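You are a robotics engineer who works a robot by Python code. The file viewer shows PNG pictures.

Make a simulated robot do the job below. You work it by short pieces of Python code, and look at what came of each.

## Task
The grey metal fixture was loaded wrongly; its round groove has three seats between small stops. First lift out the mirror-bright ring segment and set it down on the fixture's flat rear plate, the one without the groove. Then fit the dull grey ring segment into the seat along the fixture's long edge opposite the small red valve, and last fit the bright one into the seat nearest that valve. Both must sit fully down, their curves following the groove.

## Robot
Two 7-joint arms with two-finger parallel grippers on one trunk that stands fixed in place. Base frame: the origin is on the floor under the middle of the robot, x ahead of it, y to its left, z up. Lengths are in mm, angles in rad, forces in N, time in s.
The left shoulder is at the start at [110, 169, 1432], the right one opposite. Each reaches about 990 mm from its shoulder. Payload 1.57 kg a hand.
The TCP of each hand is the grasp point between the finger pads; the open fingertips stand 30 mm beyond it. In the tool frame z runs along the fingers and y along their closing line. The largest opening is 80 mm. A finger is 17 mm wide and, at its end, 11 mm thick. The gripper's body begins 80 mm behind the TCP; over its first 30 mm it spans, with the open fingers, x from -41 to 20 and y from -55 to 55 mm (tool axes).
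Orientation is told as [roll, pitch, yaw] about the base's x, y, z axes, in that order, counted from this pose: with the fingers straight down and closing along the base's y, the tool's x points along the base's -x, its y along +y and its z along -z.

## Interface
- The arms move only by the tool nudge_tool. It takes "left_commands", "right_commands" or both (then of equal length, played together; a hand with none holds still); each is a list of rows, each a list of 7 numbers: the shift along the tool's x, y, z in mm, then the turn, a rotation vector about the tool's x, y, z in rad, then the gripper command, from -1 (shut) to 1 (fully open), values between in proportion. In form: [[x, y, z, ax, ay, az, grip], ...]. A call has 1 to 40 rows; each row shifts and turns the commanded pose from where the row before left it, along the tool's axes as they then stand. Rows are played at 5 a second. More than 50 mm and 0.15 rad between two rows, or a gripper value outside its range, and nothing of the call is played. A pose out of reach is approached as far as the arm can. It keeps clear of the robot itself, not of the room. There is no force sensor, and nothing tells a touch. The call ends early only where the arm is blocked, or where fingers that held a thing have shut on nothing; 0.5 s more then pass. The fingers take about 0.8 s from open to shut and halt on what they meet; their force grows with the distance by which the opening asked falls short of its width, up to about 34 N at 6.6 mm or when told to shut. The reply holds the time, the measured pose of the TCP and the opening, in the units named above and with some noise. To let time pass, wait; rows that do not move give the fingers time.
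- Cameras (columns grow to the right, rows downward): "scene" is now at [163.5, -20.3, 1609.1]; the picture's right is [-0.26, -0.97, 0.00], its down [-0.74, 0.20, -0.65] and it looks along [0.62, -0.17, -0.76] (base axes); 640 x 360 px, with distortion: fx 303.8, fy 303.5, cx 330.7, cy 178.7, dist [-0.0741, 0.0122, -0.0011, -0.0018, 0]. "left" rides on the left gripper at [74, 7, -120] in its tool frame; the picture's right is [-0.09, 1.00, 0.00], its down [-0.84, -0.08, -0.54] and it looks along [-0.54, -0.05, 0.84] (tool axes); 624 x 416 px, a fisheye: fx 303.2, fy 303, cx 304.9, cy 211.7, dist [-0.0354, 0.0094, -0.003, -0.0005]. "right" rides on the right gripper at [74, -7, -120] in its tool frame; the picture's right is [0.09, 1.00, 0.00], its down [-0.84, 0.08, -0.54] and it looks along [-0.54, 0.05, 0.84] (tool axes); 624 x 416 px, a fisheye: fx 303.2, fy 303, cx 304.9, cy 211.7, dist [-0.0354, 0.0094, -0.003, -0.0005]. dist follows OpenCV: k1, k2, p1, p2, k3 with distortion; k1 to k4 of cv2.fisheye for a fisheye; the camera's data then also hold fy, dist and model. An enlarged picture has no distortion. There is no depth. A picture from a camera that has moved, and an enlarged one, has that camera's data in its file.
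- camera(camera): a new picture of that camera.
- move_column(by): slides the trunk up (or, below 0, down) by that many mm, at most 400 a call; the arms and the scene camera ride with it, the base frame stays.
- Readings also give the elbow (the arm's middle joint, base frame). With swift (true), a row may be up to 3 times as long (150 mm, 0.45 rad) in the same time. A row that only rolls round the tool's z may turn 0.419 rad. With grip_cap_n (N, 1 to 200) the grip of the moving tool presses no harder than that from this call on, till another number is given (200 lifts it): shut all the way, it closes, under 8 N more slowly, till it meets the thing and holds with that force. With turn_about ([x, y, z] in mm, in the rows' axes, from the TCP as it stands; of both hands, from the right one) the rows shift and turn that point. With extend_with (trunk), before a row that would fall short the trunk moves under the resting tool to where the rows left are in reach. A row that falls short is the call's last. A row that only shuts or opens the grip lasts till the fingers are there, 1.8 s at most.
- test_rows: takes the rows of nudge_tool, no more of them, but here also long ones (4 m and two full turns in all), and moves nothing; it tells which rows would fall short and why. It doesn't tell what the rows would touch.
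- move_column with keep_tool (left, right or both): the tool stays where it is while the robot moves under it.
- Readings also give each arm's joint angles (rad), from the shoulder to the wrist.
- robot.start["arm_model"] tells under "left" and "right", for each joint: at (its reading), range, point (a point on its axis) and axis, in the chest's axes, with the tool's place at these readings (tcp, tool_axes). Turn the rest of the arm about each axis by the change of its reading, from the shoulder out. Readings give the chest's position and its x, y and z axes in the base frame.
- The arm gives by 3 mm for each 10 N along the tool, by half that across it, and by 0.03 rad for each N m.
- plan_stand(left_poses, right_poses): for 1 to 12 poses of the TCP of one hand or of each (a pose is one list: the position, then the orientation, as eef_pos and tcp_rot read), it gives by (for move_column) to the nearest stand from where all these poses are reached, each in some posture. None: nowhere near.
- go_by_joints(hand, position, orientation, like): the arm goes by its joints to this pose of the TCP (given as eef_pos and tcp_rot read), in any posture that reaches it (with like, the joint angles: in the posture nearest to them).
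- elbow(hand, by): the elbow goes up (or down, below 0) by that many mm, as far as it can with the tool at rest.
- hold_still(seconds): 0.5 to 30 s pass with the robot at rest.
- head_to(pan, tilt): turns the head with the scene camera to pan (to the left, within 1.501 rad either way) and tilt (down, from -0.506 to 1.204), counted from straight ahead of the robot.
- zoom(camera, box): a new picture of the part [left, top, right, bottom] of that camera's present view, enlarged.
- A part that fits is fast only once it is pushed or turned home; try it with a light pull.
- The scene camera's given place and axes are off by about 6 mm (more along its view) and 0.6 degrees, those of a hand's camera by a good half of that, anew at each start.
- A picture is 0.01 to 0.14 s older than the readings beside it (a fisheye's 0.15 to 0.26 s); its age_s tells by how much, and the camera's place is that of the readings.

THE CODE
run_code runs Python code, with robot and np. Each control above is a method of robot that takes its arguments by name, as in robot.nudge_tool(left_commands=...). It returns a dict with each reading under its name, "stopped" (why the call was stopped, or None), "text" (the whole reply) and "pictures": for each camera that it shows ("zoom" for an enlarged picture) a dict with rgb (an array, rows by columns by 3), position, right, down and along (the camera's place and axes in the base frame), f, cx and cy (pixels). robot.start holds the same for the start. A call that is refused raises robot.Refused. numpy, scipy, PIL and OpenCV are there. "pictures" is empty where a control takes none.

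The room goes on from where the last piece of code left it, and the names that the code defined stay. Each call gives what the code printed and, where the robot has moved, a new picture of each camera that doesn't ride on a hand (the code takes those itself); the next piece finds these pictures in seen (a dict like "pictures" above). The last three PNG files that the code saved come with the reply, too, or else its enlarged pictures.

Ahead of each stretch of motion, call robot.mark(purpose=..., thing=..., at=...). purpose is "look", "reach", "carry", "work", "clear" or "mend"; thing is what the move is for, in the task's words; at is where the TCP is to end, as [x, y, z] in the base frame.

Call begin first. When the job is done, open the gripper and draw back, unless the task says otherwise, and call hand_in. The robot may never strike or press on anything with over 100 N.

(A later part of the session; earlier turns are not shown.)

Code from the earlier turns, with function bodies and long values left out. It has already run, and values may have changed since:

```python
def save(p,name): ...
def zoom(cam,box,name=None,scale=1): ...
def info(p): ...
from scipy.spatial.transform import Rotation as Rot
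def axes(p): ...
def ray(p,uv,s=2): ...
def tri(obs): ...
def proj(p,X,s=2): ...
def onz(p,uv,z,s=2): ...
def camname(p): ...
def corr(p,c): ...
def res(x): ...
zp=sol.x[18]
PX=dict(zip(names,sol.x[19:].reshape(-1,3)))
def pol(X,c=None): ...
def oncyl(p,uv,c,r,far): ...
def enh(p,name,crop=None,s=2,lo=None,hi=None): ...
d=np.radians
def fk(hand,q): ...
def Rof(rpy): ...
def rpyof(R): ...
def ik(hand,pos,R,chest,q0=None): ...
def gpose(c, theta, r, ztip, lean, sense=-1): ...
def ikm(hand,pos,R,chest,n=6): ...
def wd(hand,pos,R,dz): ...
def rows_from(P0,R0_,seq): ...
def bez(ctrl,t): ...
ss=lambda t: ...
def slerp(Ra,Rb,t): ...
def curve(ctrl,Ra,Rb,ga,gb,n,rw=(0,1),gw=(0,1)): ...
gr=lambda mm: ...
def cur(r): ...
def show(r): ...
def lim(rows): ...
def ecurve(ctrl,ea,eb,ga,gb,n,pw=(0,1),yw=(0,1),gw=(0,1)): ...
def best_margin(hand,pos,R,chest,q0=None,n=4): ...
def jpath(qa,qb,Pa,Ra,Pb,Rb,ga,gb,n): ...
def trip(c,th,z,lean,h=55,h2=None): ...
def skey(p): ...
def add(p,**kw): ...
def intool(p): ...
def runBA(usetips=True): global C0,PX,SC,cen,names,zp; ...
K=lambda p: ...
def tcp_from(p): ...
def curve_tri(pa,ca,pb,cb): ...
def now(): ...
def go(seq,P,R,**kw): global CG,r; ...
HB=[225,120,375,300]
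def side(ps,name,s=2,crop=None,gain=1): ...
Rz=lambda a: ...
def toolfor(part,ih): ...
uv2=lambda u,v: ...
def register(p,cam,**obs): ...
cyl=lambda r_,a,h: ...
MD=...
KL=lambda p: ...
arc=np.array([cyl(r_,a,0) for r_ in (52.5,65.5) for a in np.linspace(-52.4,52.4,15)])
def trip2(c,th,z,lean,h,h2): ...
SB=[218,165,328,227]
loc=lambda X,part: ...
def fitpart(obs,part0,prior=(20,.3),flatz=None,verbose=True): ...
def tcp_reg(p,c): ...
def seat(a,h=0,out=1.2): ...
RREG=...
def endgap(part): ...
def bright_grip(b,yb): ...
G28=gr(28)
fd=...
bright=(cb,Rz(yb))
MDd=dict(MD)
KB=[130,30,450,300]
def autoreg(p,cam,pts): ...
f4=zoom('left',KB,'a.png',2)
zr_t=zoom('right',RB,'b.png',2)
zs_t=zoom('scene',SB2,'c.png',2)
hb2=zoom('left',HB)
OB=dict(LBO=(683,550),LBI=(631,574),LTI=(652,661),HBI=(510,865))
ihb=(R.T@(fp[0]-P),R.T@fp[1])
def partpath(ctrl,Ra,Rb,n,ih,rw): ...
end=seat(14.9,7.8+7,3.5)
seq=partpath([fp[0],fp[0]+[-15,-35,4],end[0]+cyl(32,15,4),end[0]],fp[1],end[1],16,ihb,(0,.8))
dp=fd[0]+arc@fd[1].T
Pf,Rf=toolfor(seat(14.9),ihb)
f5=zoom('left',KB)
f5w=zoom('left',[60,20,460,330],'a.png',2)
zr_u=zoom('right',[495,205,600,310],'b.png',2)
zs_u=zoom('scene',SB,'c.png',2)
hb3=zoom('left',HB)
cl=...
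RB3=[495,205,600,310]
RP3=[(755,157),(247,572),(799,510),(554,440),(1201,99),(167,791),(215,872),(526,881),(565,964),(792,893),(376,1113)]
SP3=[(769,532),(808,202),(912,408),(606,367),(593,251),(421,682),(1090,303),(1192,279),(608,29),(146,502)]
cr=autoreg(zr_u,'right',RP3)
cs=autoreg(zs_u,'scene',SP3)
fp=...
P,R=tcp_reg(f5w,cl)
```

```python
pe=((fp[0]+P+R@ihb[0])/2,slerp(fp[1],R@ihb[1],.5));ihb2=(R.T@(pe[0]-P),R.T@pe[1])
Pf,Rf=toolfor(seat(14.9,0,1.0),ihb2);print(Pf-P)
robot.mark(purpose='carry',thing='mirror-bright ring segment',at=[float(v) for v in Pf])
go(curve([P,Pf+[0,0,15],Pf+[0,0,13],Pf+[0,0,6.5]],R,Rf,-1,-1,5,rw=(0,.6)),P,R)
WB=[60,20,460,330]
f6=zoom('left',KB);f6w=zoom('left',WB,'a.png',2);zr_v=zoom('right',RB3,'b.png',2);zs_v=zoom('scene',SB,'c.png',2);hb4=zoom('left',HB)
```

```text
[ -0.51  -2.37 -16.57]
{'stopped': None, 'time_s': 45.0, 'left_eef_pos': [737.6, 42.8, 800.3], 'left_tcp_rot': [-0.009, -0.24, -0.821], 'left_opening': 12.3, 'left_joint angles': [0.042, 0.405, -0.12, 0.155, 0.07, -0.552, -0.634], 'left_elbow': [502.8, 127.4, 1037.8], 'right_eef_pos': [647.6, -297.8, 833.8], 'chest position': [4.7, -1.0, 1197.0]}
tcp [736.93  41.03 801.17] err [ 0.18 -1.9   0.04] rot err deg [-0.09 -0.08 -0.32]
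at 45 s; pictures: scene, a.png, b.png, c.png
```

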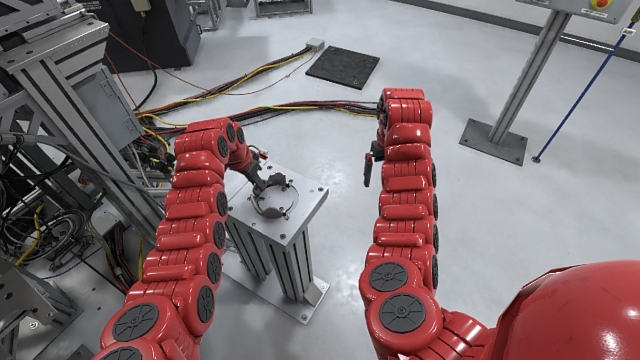

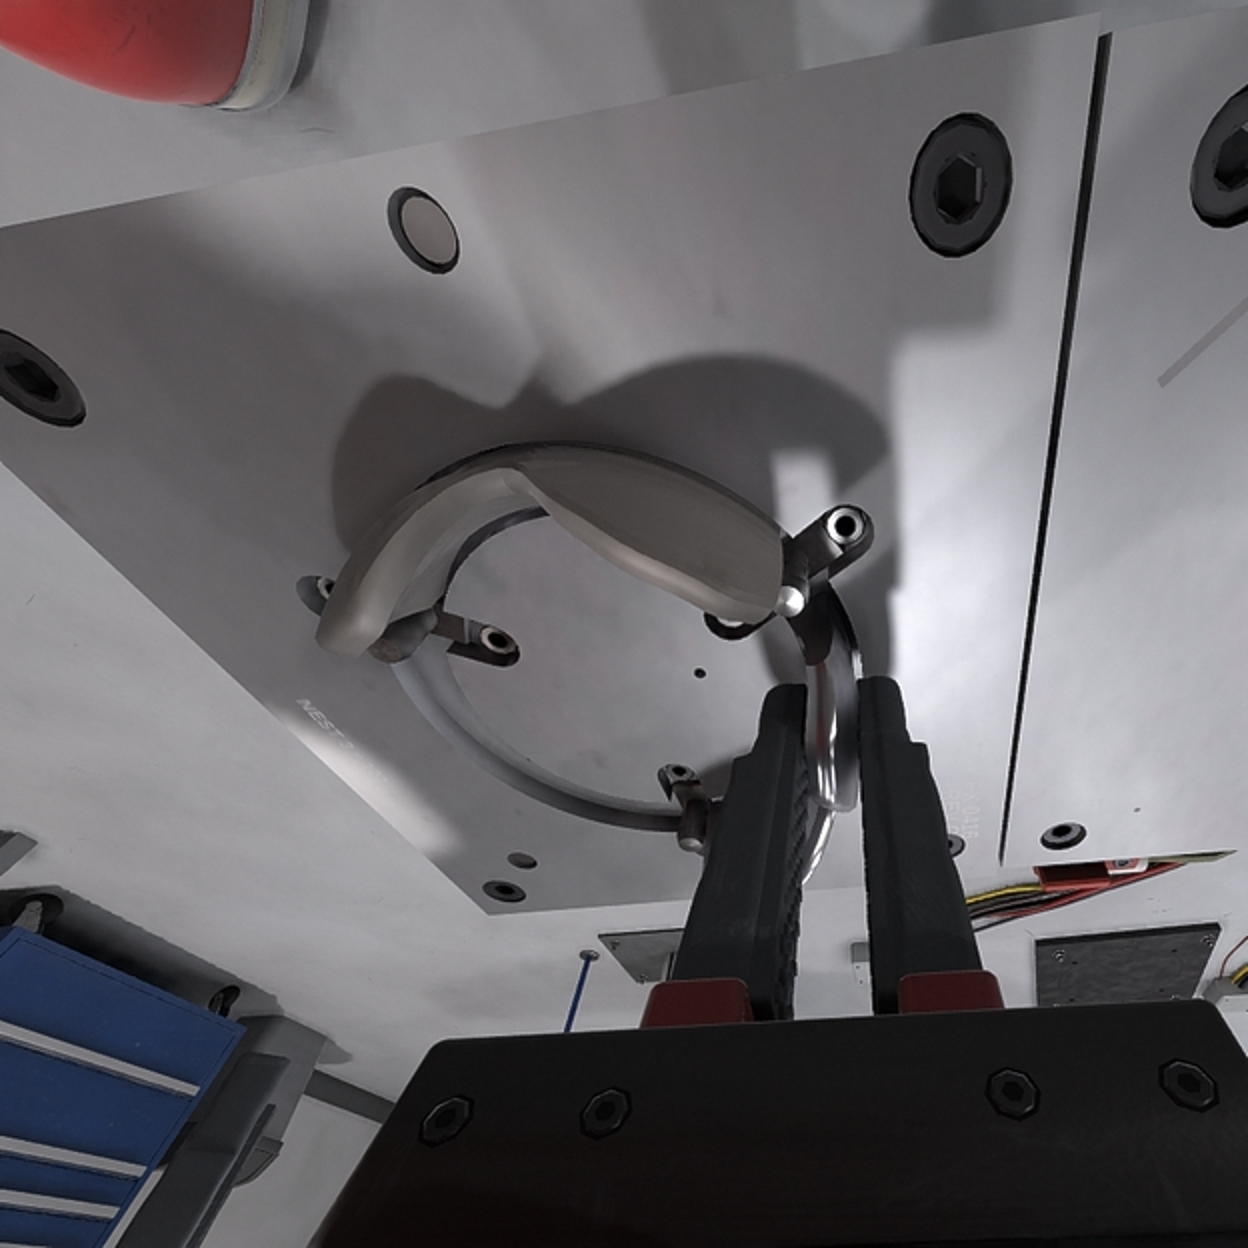

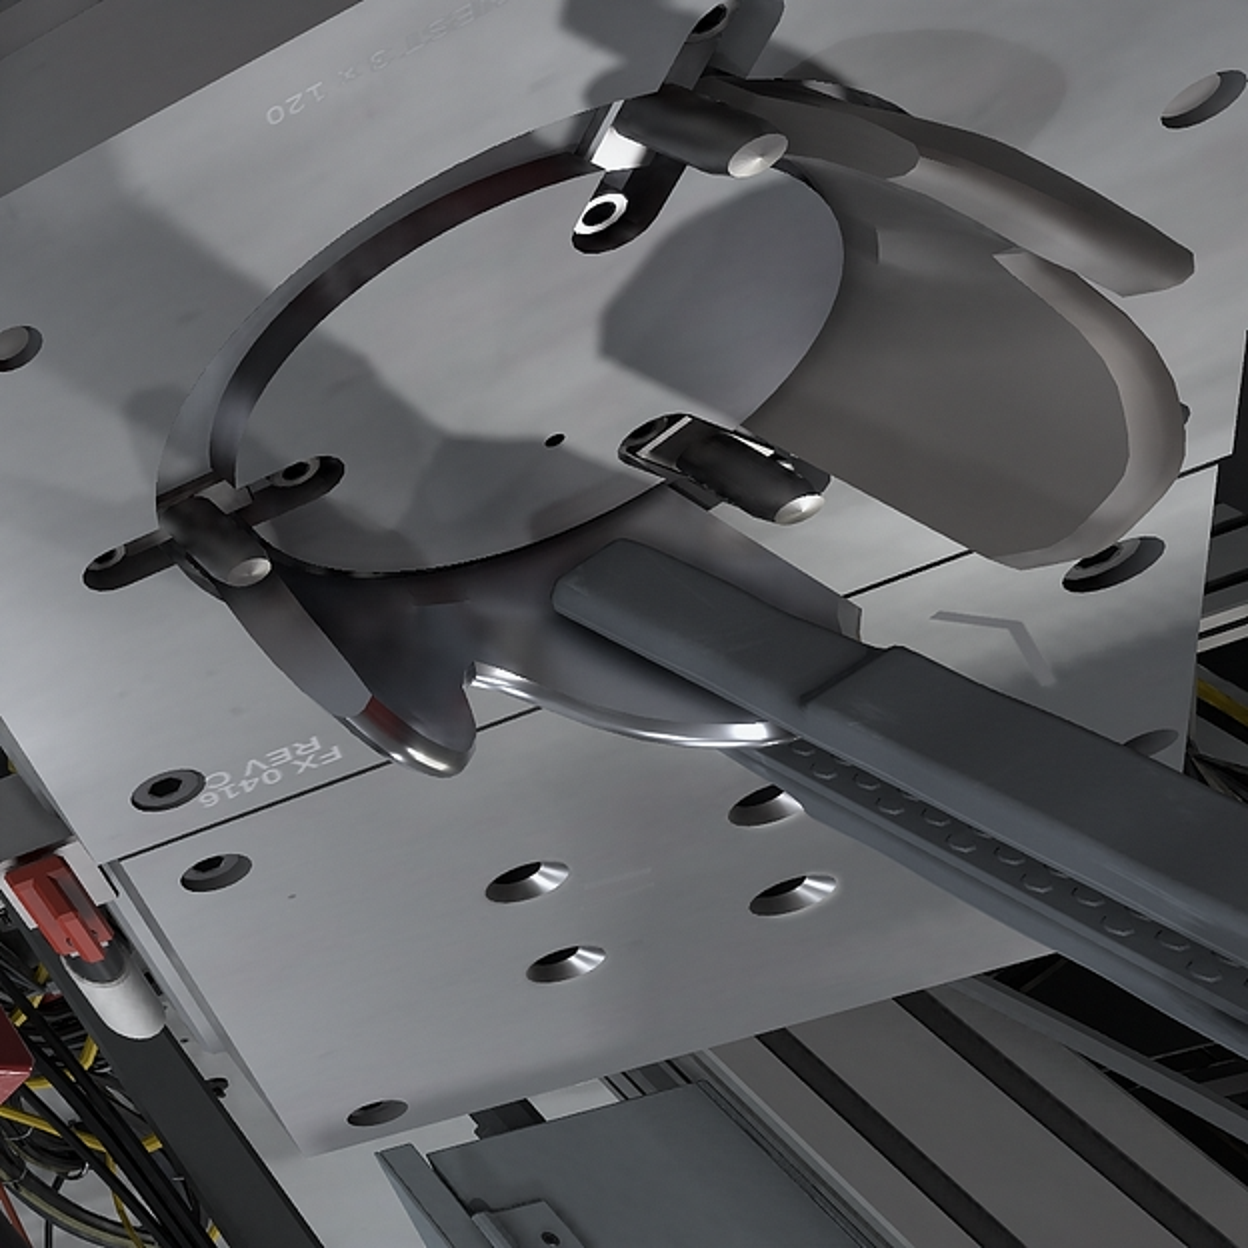

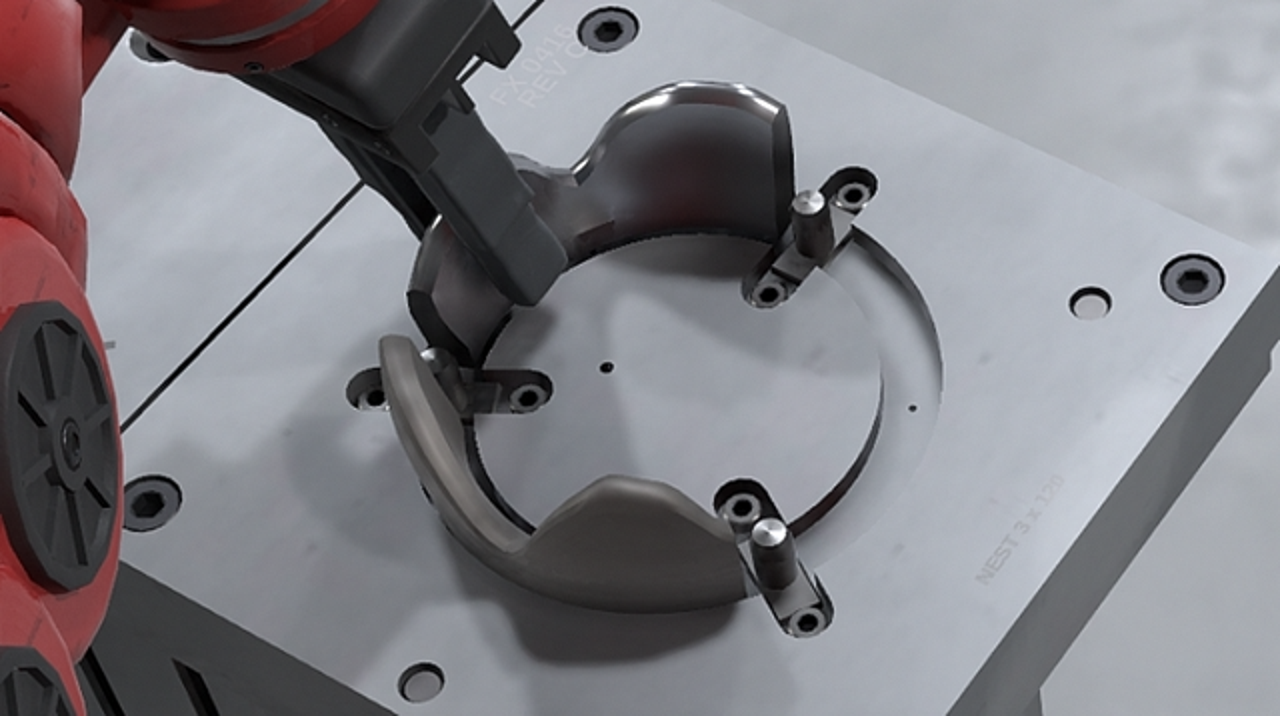

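```python
# fix clearly visible corners in the segment's own frame from the hover views
for k,o in {'Q1':[(corr(zr_u,cr),(438,748)),(corr(zs_u,cs),(757,96))],'Q2':[(corr(zr_u,cr),(945,660)),(corr(zs_u,cs),(405,266)),(corr(f5,cl),(652,661))],'Q3':[(corr(zr_u,cr),(533,709)),(corr(zs_u,cs),(560,157))]}.items():
    X,e=tri(o);MD[k]=loc(X,pe);print(k,MD[k],np.array(e))
cl=autoreg(f6w,'left',[(424,230),(961,185),(700,673),(790,602),(691,843),(504,891),(522,860),(1064,835)])
cr=autoreg(zr_v,'right',[(756,157),(248,572),(801,510),(555,440),(1204,99),(167,791),(216,872),(527,881),(566,964),(793,893),(377,1113)]);cs=autoreg(zs_v,'scene',SP3)
P,R=tcp_reg(f6w,cl);ph=(P+R@ihb2[0],R@ihb2[1]);print(P,'target',seat(14.9)[0],'by hand cam',ph[0],np.degrees(Rot.from_matrix(ph[1]).as_euler('xyz')),endgap(ph))
fp=fitpart([(corr(f6,cl),OB),(corr(zr_v,cr),dict(Q1=(373,696),Q2=(860,607),Q3=(469,661))),(corr(zs_v,cs),dict(Q1=(772,125),Q2=(426,292),Q3=(578,185)))],ph);print(endgap(fp))
side([hb3,hb4],'a.png',crop=[150,0,950,1248],gain=1.4)
```

```text
Q1 [ 34.03 -46.48  41.72] [0.12 0.12]
Q2 [35.24 47.19 31.96] [1.17 0.76 0.46]
Q3 [58.83 -0.47 19.39] [0.06 0.06]
['W1', 'D', 'd3', 'P3', 'P2', 'B', 'W2', 'E']
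reg left [ 0.25 -1.48 -0.03] [0.06 0.02 0.06] rms 0.7560556690009798
['P1', 'P2', 'P3', 'd3', 'W1', 'C', 'E', 'h2', 'h4', 'h3', 'G']
reg right [-0.76 -1.43  1.42] [-0.01  0.01 -0.03] rms 1.1997579507291565
['P1', 'P2', 'd1', 'd3', 'd2', 'W1', 'W2', 'B', 'C', 'D']
reg scene [ 0.05  0.13 -0.02] [0.   0.01 0.  ] rms 0.46914391770046243
[736.48  42.12 800.02] target [698.24   0.76 751.8 ] by hand cam [697.58   0.13 757.13] [-0.03 -0.08 14.55] [7.86 9.87 6.85]
res mm [0.18 0.14 0.57 0.36 0.19 0.7  0.34 0.56 0.27 0.38] []
 centre [697.45   0.21 757.49] rpy [-0.15  0.38 14.54]
 foot pts polar [array([57.72, 66.51, -2.47]), array([58.1 , 14.22, -2.49]), array([ 58.24, -37.82,  -2.22])]
[7.73 9.74 6.81]
at 45 s; pictures: a.png
```

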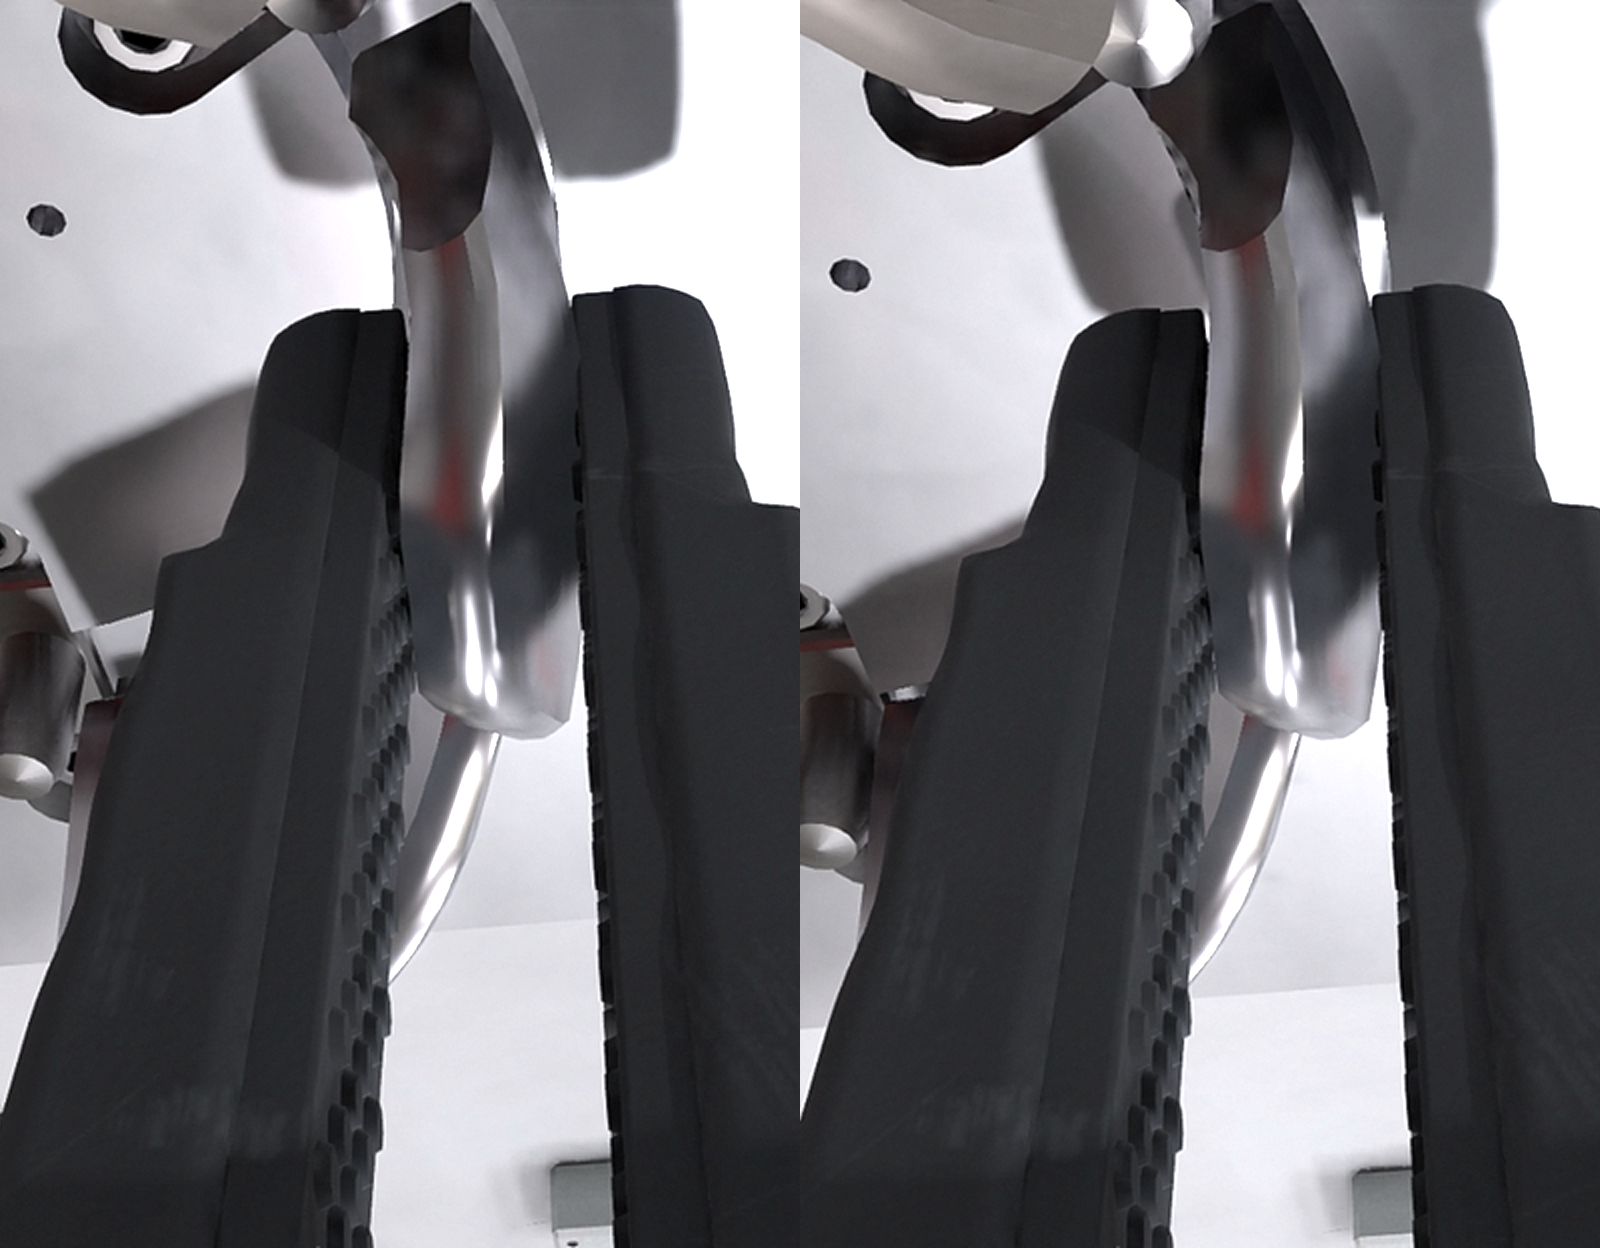

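```python
Pt=P+[.4,.7,-6.5]
robot.mark(purpose='work',thing='mirror-bright ring segment',at=[float(v) for v in Pt])
go(curve([P,P+[.4,.7,-1],Pt],R,R,-1,-1,4),P,R)
f7=zoom('left',KB);f7w=zoom('left',WB,'a.png',2);zr_w=zoom('right',RB3,'b.png',2);zs_w=zoom('scene',SB,'c.png',2)
```

```text
{'stopped': None, 'time_s': 46.4, 'left_eef_pos': [737.6, 41.6, 793.7], 'left_tcp_rot': [-0.013, -0.239, -0.822], 'left_opening': 12.3, 'left_joint angles': [0.042, 0.408, -0.119, 0.145, 0.073, -0.541, -0.637], 'left_elbow': [504.0, 126.9, 1042.2], 'right_eef_pos': [647.6, -297.8, 833.8], 'chest position': [4.5, -1.0, 1197.0]}
tcp [737.91  42.55 795.4 ] err [ 1.03 -0.27  1.88] rot err deg [-0.04  0.11  0.08]
at 46 s; pictures: scene, a.png, b.png, c.png
```

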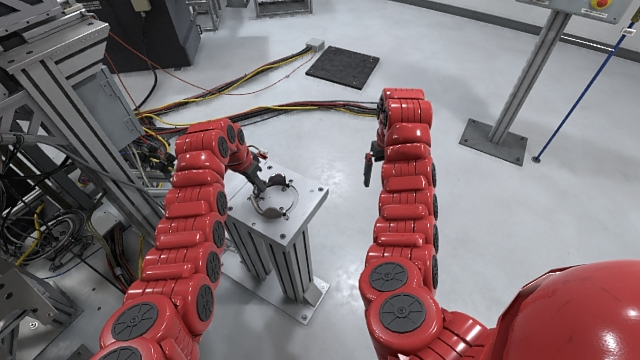

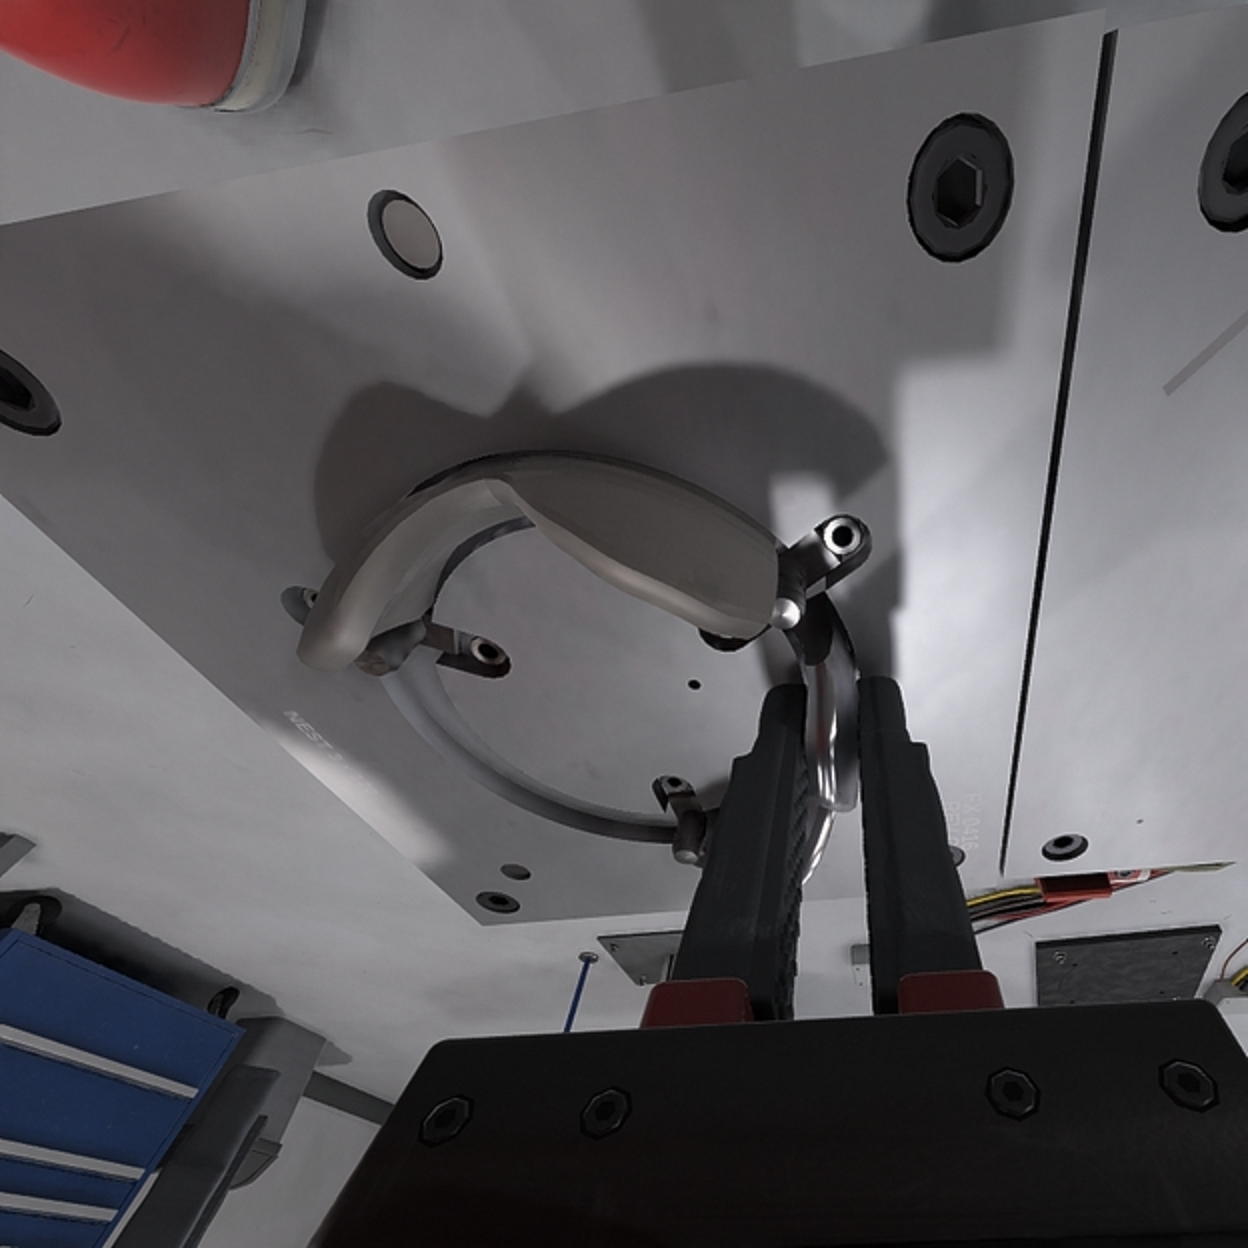

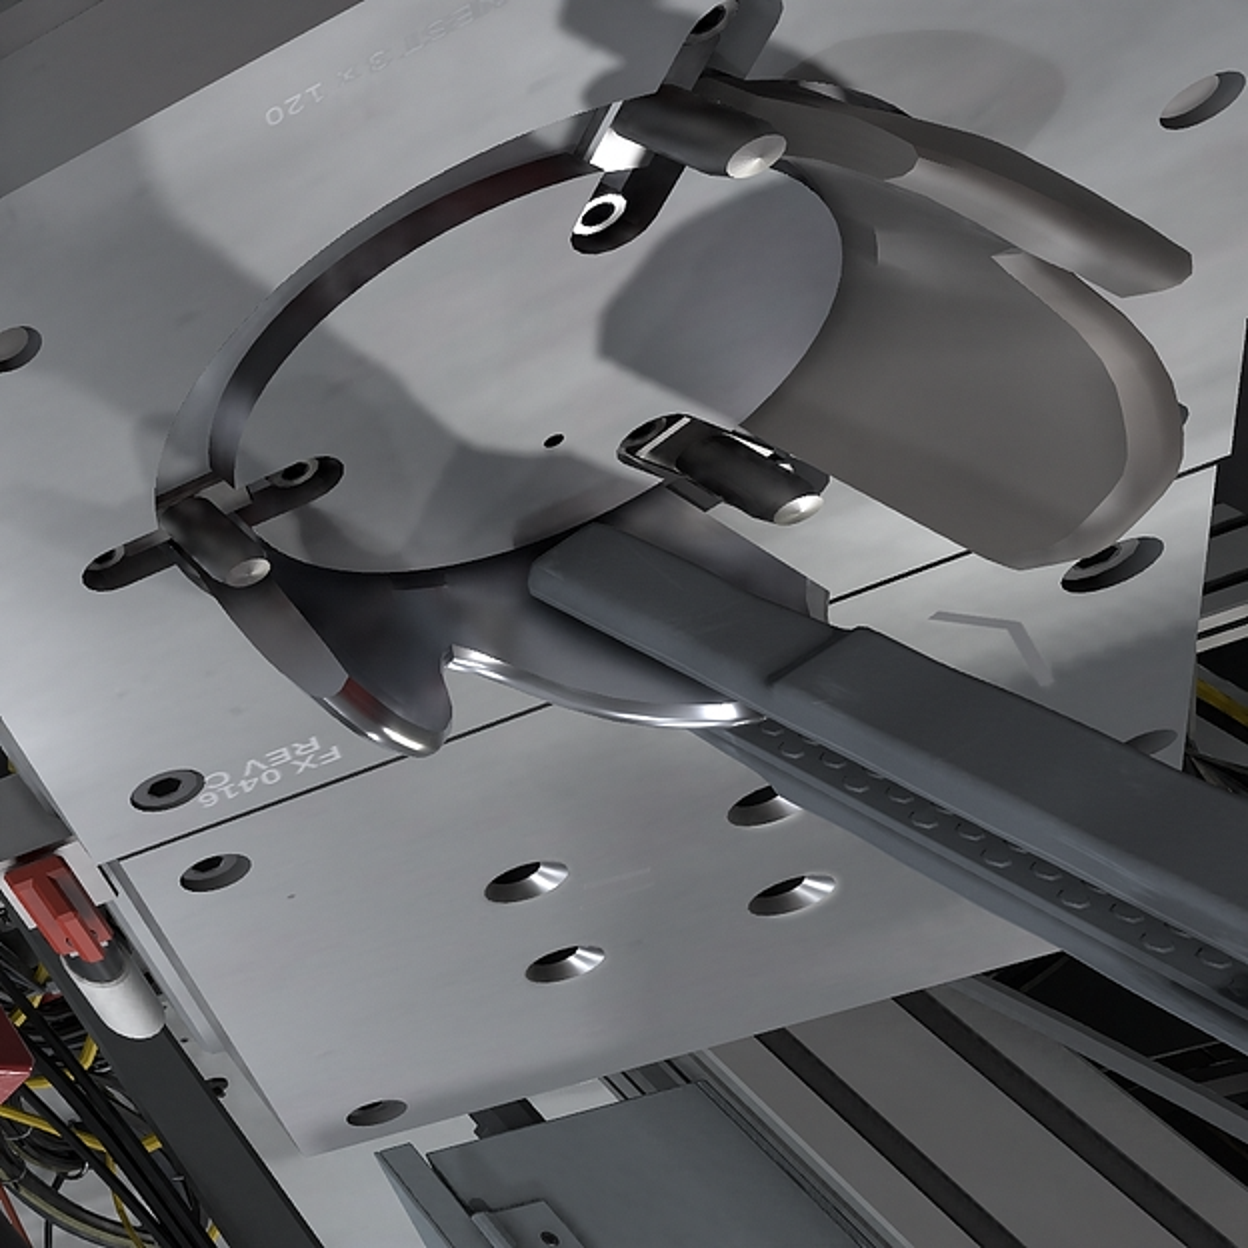

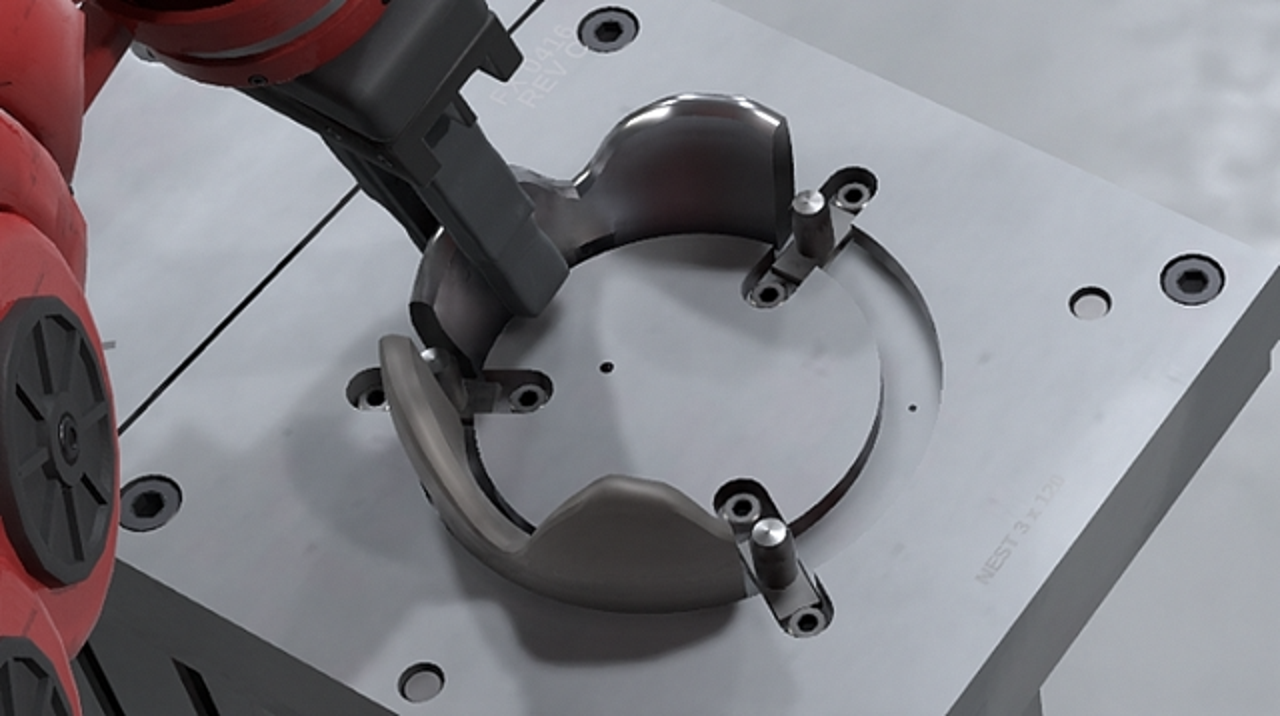

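```python
cl=autoreg(f7w,'left',[(405,234),(961,187),(694,684),(785,613),(686,854),(498,902),(515,872),(1065,846)])
cr=autoreg(zr_w,'right',RP3);cs=autoreg(zs_w,'scene',SP3)
P,R=tcp_reg(f7w,cl);ph=(P+R@ihb2[0],R@ihb2[1]);print(P,'by hand cam',ph[0],np.degrees(Rot.from_matrix(ph[1]).as_euler('xyz')),endgap(ph))
fp=fitpart([(corr(f7,cl),OB),(corr(zr_w,cr),dict(Q1=(348,678),Q2=(828,591),Q3=(446,645))),(corr(zs_w,cs),dict(Q1=(773,137),Q2=(429,303),Q3=(580,196)))],ph);print(endgap(fp))
seq1=[(P+[0,0,.3],R,G28),(P+[0,0,1],R,G28),(P+[0,0,1.5],R,G28)];P1_=P+[0,0,1.5]
Pend=np.array([715,165,915.]);Rend=Rof([0,d(-8),d(-30)])
seq2=curve([P1_,P1_+[-2,2,65],P1_+[-4,4,95],Pend],R,Rend,G28,1,13,rw=(.4,1),gw=(.45,1))
for s_ in seq2:print(s_[0]+30*s_[1][:,2],round(s_[2],2))
print(robot.test_rows(left_commands=rows_from(P,R,seq1+seq2))['text'])
```

```text
['W1', 'D', 'd3', 'P3', 'P2', 'B', 'W2', 'E']
reg left [-0.52 -0.62 -0.12] [ 0.02 -0.    0.11] rms 0.8468919128475931
['P1', 'P2', 'P3', 'd3', 'W1', 'C', 'E', 'h2', 'h4', 'h3', 'G']
reg right [-0.9  -1.31  1.4 ] [ 0.03  0.05 -0.03] rms 1.0445373319901954
['P1', 'P2', 'd1', 'd3', 'd2', 'W1', 'W2', 'B', 'C', 'D']
reg scene [0.03 0.11 0.05] [0. 0. 0.] rms 0.46646045828932886
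[737.16  42.68 794.98] by hand cam [698.21   0.7  752.12] [ 0.01 -0.02 14.55] [ 8.32 10.33  7.7 ]
res mm [0.18 0.07 0.57 0.33 0.2  0.95 0.17 0.49 0.46 0.18] []
 centre [698.17   0.6  752.36] rpy [-0.1   0.39 14.56]
 foot pts polar [array([58.37, 66.04, -7.56]), array([58.89, 14.44, -7.63]), array([ 58.57, -37.07,  -7.4 ])]
[ 8.3  10.31  7.61]
[741.68  37.36 770.62] -0.3
[741.38  37.69 779.77] -0.3
[740.86  38.5  793.69] -0.3
[739.96  40.82 811.2 ] -0.3
[738.35  47.13 830.42] -0.3
[735.74  60.23 847.75] -0.27
[732.49  78.75 860.46] -0.09
[729.1   99.08 869.25] 0.09
[725.87 118.82 875.44] 0.27
[723.01 136.35 879.84] 0.45
[720.71 150.34 882.86] 0.64
[719.17 159.58 884.67] 0.82
[718.62 162.91 885.29] 1.0
every row is in reach
at 46 s; pictures: scene
```

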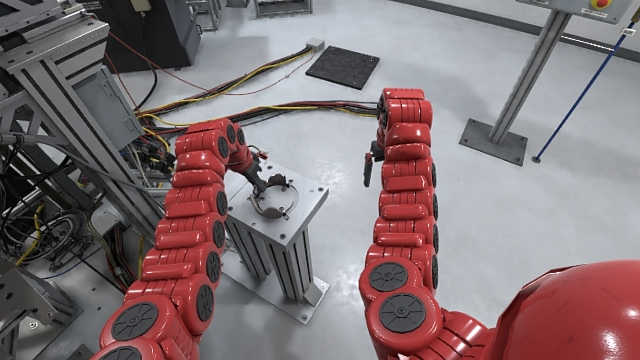

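```python
robot.mark(purpose='clear',thing='mirror-bright ring segment',at=[float(v) for v in Pend])
r=robot.nudge_tool(left_commands=rows_from(P,R,seq1));show(r)
assert r['left_opening']>24
go(seq2,P1_,R)
save(robot.camera(camera='left')['pictures']['left'],'l.png')
f8=zoom('left',[70,40,330,260],'a.png',2);zr_x=zoom('right',RB3,'b.png',2);zs_x=zoom('scene',SB,'c.png',2)
```

```text
{'stopped': None, 'time_s': 47.6, 'left_eef_pos': [737.7, 42.4, 794.4], 'left_tcp_rot': [-0.013, -0.238, -0.811], 'left_opening': 28.2, 'left_joint angles': [0.04, 0.405, -0.119, 0.15, 0.07, -0.545, -0.627], 'left_elbow': [501.4, 124.6, 1036.1], 'right_eef_pos': [647.5, -297.8, 833.9], 'chest position': [4.3, -1.0, 1197.0]}
{'stopped': None, 'time_s': 50.9, 'left_eef_pos': [716.2, 165.4, 913.7], 'left_tcp_rot': [-0.003, -0.142, -0.516], 'left_opening': 80.2, 'left_joint angles': [0.487, 0.442, -0.34, 0.206, -0.113, -0.688, -0.41], 'left_elbow': [496.3, 199.9, 1107.7], 'right_eef_pos': [647.5, -297.5, 834.0], 'chest position': [3.7, 0.8, 1196.0]}
tcp [715.64 164.29 914.6 ] err [ 0.64 -0.71 -0.4 ] rot err deg [-0.29 -0.05  0.46]
at 51 s; pictures: scene, a.png, b.png, c.png
```

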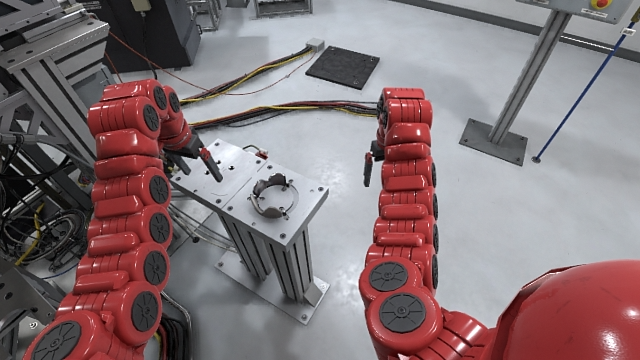

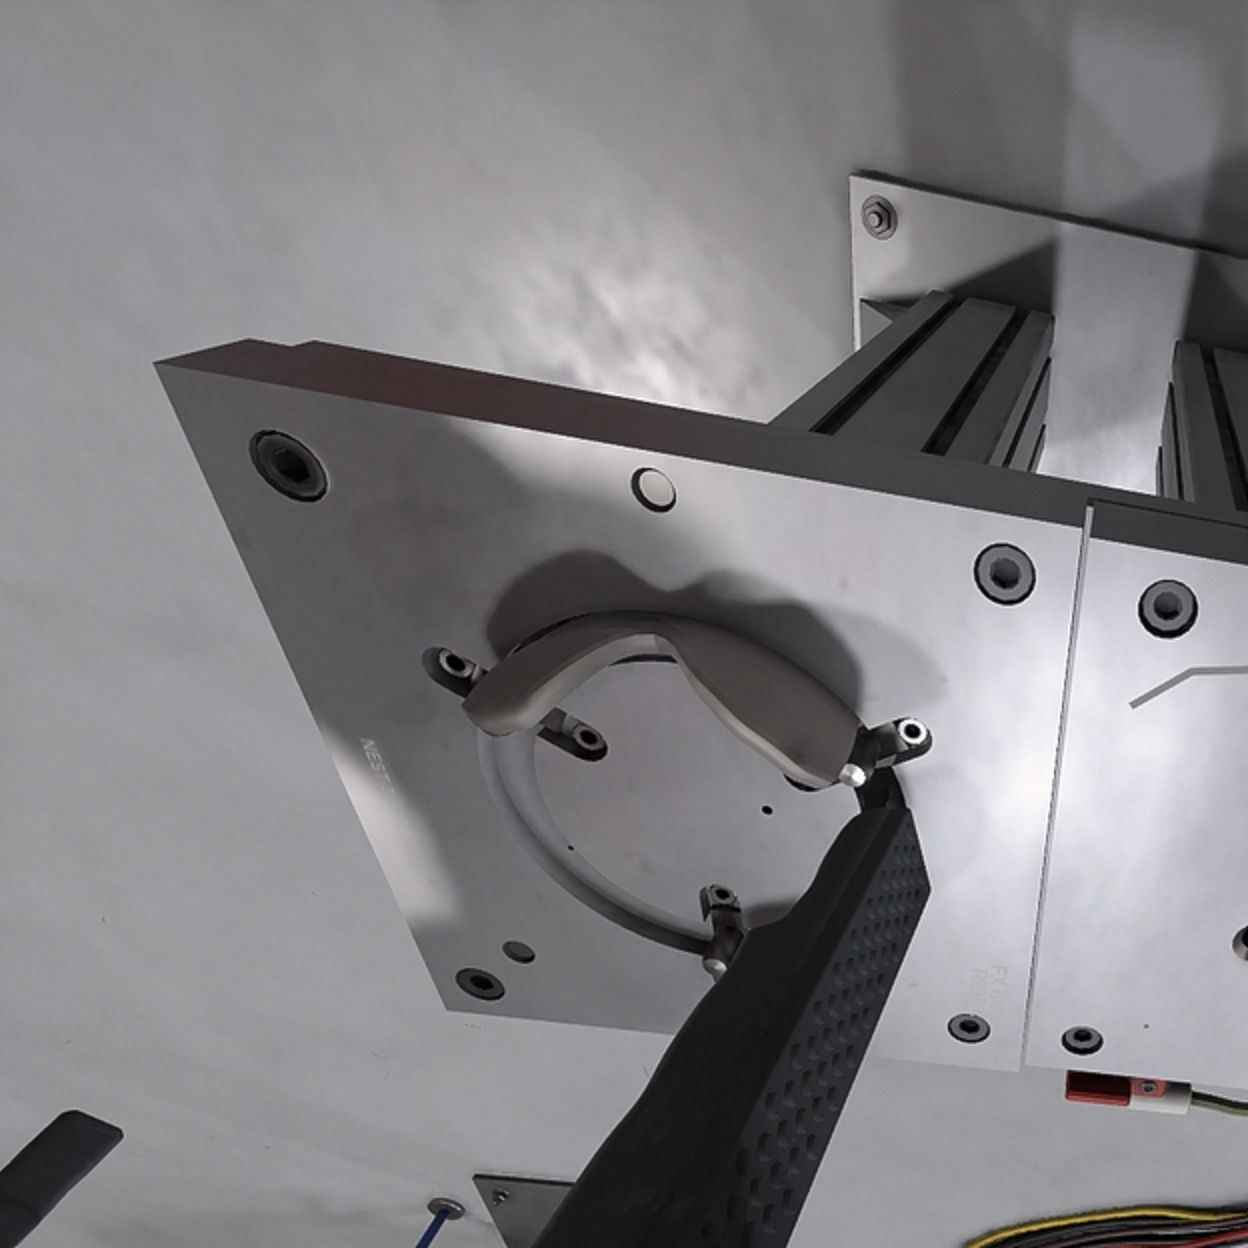

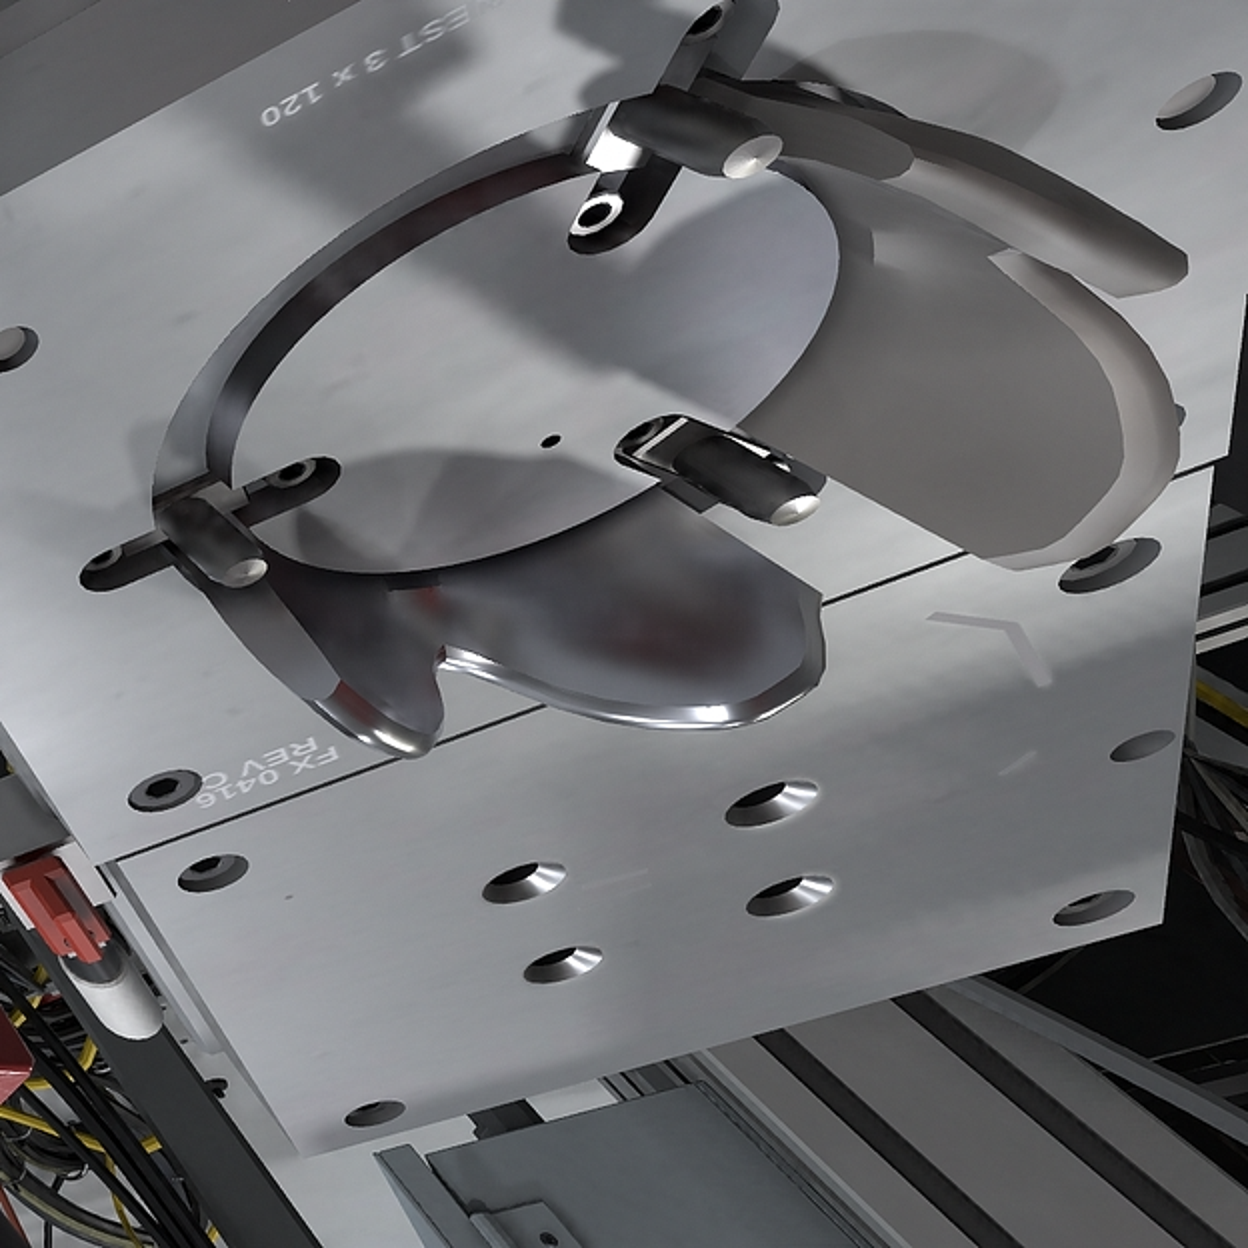

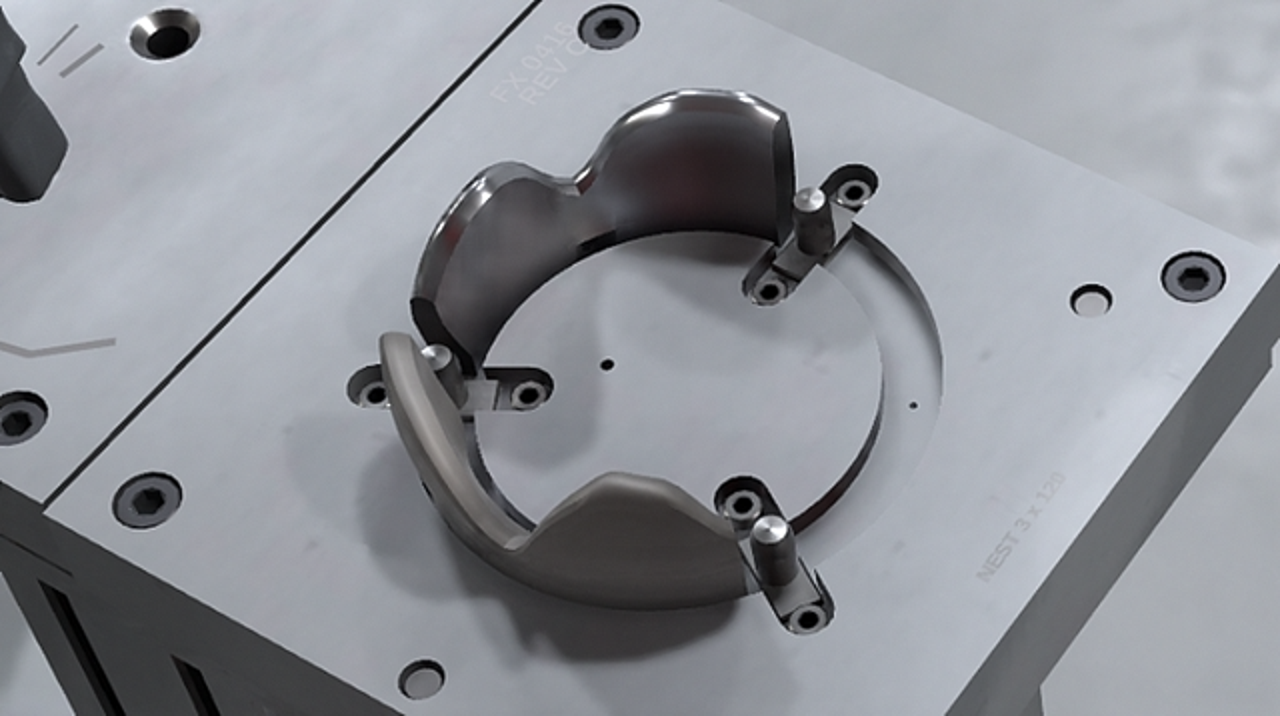

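```python
cr=autoreg(zr_x,'right',[(751,158),(244,572),(796,510),(551,441),(1198,100),(164,791),(213,873),(524,882),(563,964),(790,894),(375,1114),(771,803),(1094,908)])
cs=autoreg(zs_x,'scene',[(770,529),(809,199),(913,405),(607,365),(422,680),(1091,300),(1193,276),(609,26),(147,499),(165,33)])
print('bright');fb_=fitpart([(corr(zr_x,cr),dict(Q1=(340,680),Q2=(822,594),Q3=(441,646))),(corr(zs_x,cs),dict(Q1=(774,133),Q2=(430,298),Q3=(580,193)))],fp);print(endgap(fb_))
MDb=MD;MD=MDd
print('dull');fd_=fitpart([(corr(zr_x,cr),dict(LTI=(886,180),L5=(914,160),HTI=(985,561))),(corr(zs_x,cs),dict(HTI=(409,335),K=(611,471)))],fd);print(endgap(fd_))
```

```text
['P1', 'P2', 'P3', 'd3', 'W1', 'C', 'E', 'h2', 'h4', 'h3', 'G', 'h1', 'H']
reg right [-0.6 -1.2  1.4] [ 0.05  0.04 -0.07] rms 1.000321307688314
['P1', 'P2', 'd1', 'd3', 'W1', 'W2', 'B', 'C', 'D', 'h2']
reg scene [ 0.09 -0.07  0.08] [-0.01 -0.01  0.02] rms 0.49513937671180475
bright
res mm [0.23 0.64 0.03 0.46 0.82 0.12] []
 centre [698.5    0.86 752.71] rpy [ 0.59  1.25 14.75]
 foot pts polar [array([58.74, 66.02, -7.19]), array([59.27, 14.78, -8.16]), array([ 58.67, -36.5 ,  -8.14])]
[ 8.4  10.37  8.19]
dull
res mm [0.14 0.1  0.46 0.31 0.29] []
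 centre [697.2    1.18 752.42] rpy [  0.54   0.44 134.72]
 foot pts polar [array([  57.59, -173.58,   -7.02]), array([ 58.23, 134.13,  -7.62]), array([58.53, 82.29, -7.89])]
[7.46 9.11 6.73]
at 51 s; pictures: none, as the robot has not moved
```

Request:
hand_in()

```text
Handed in.
```

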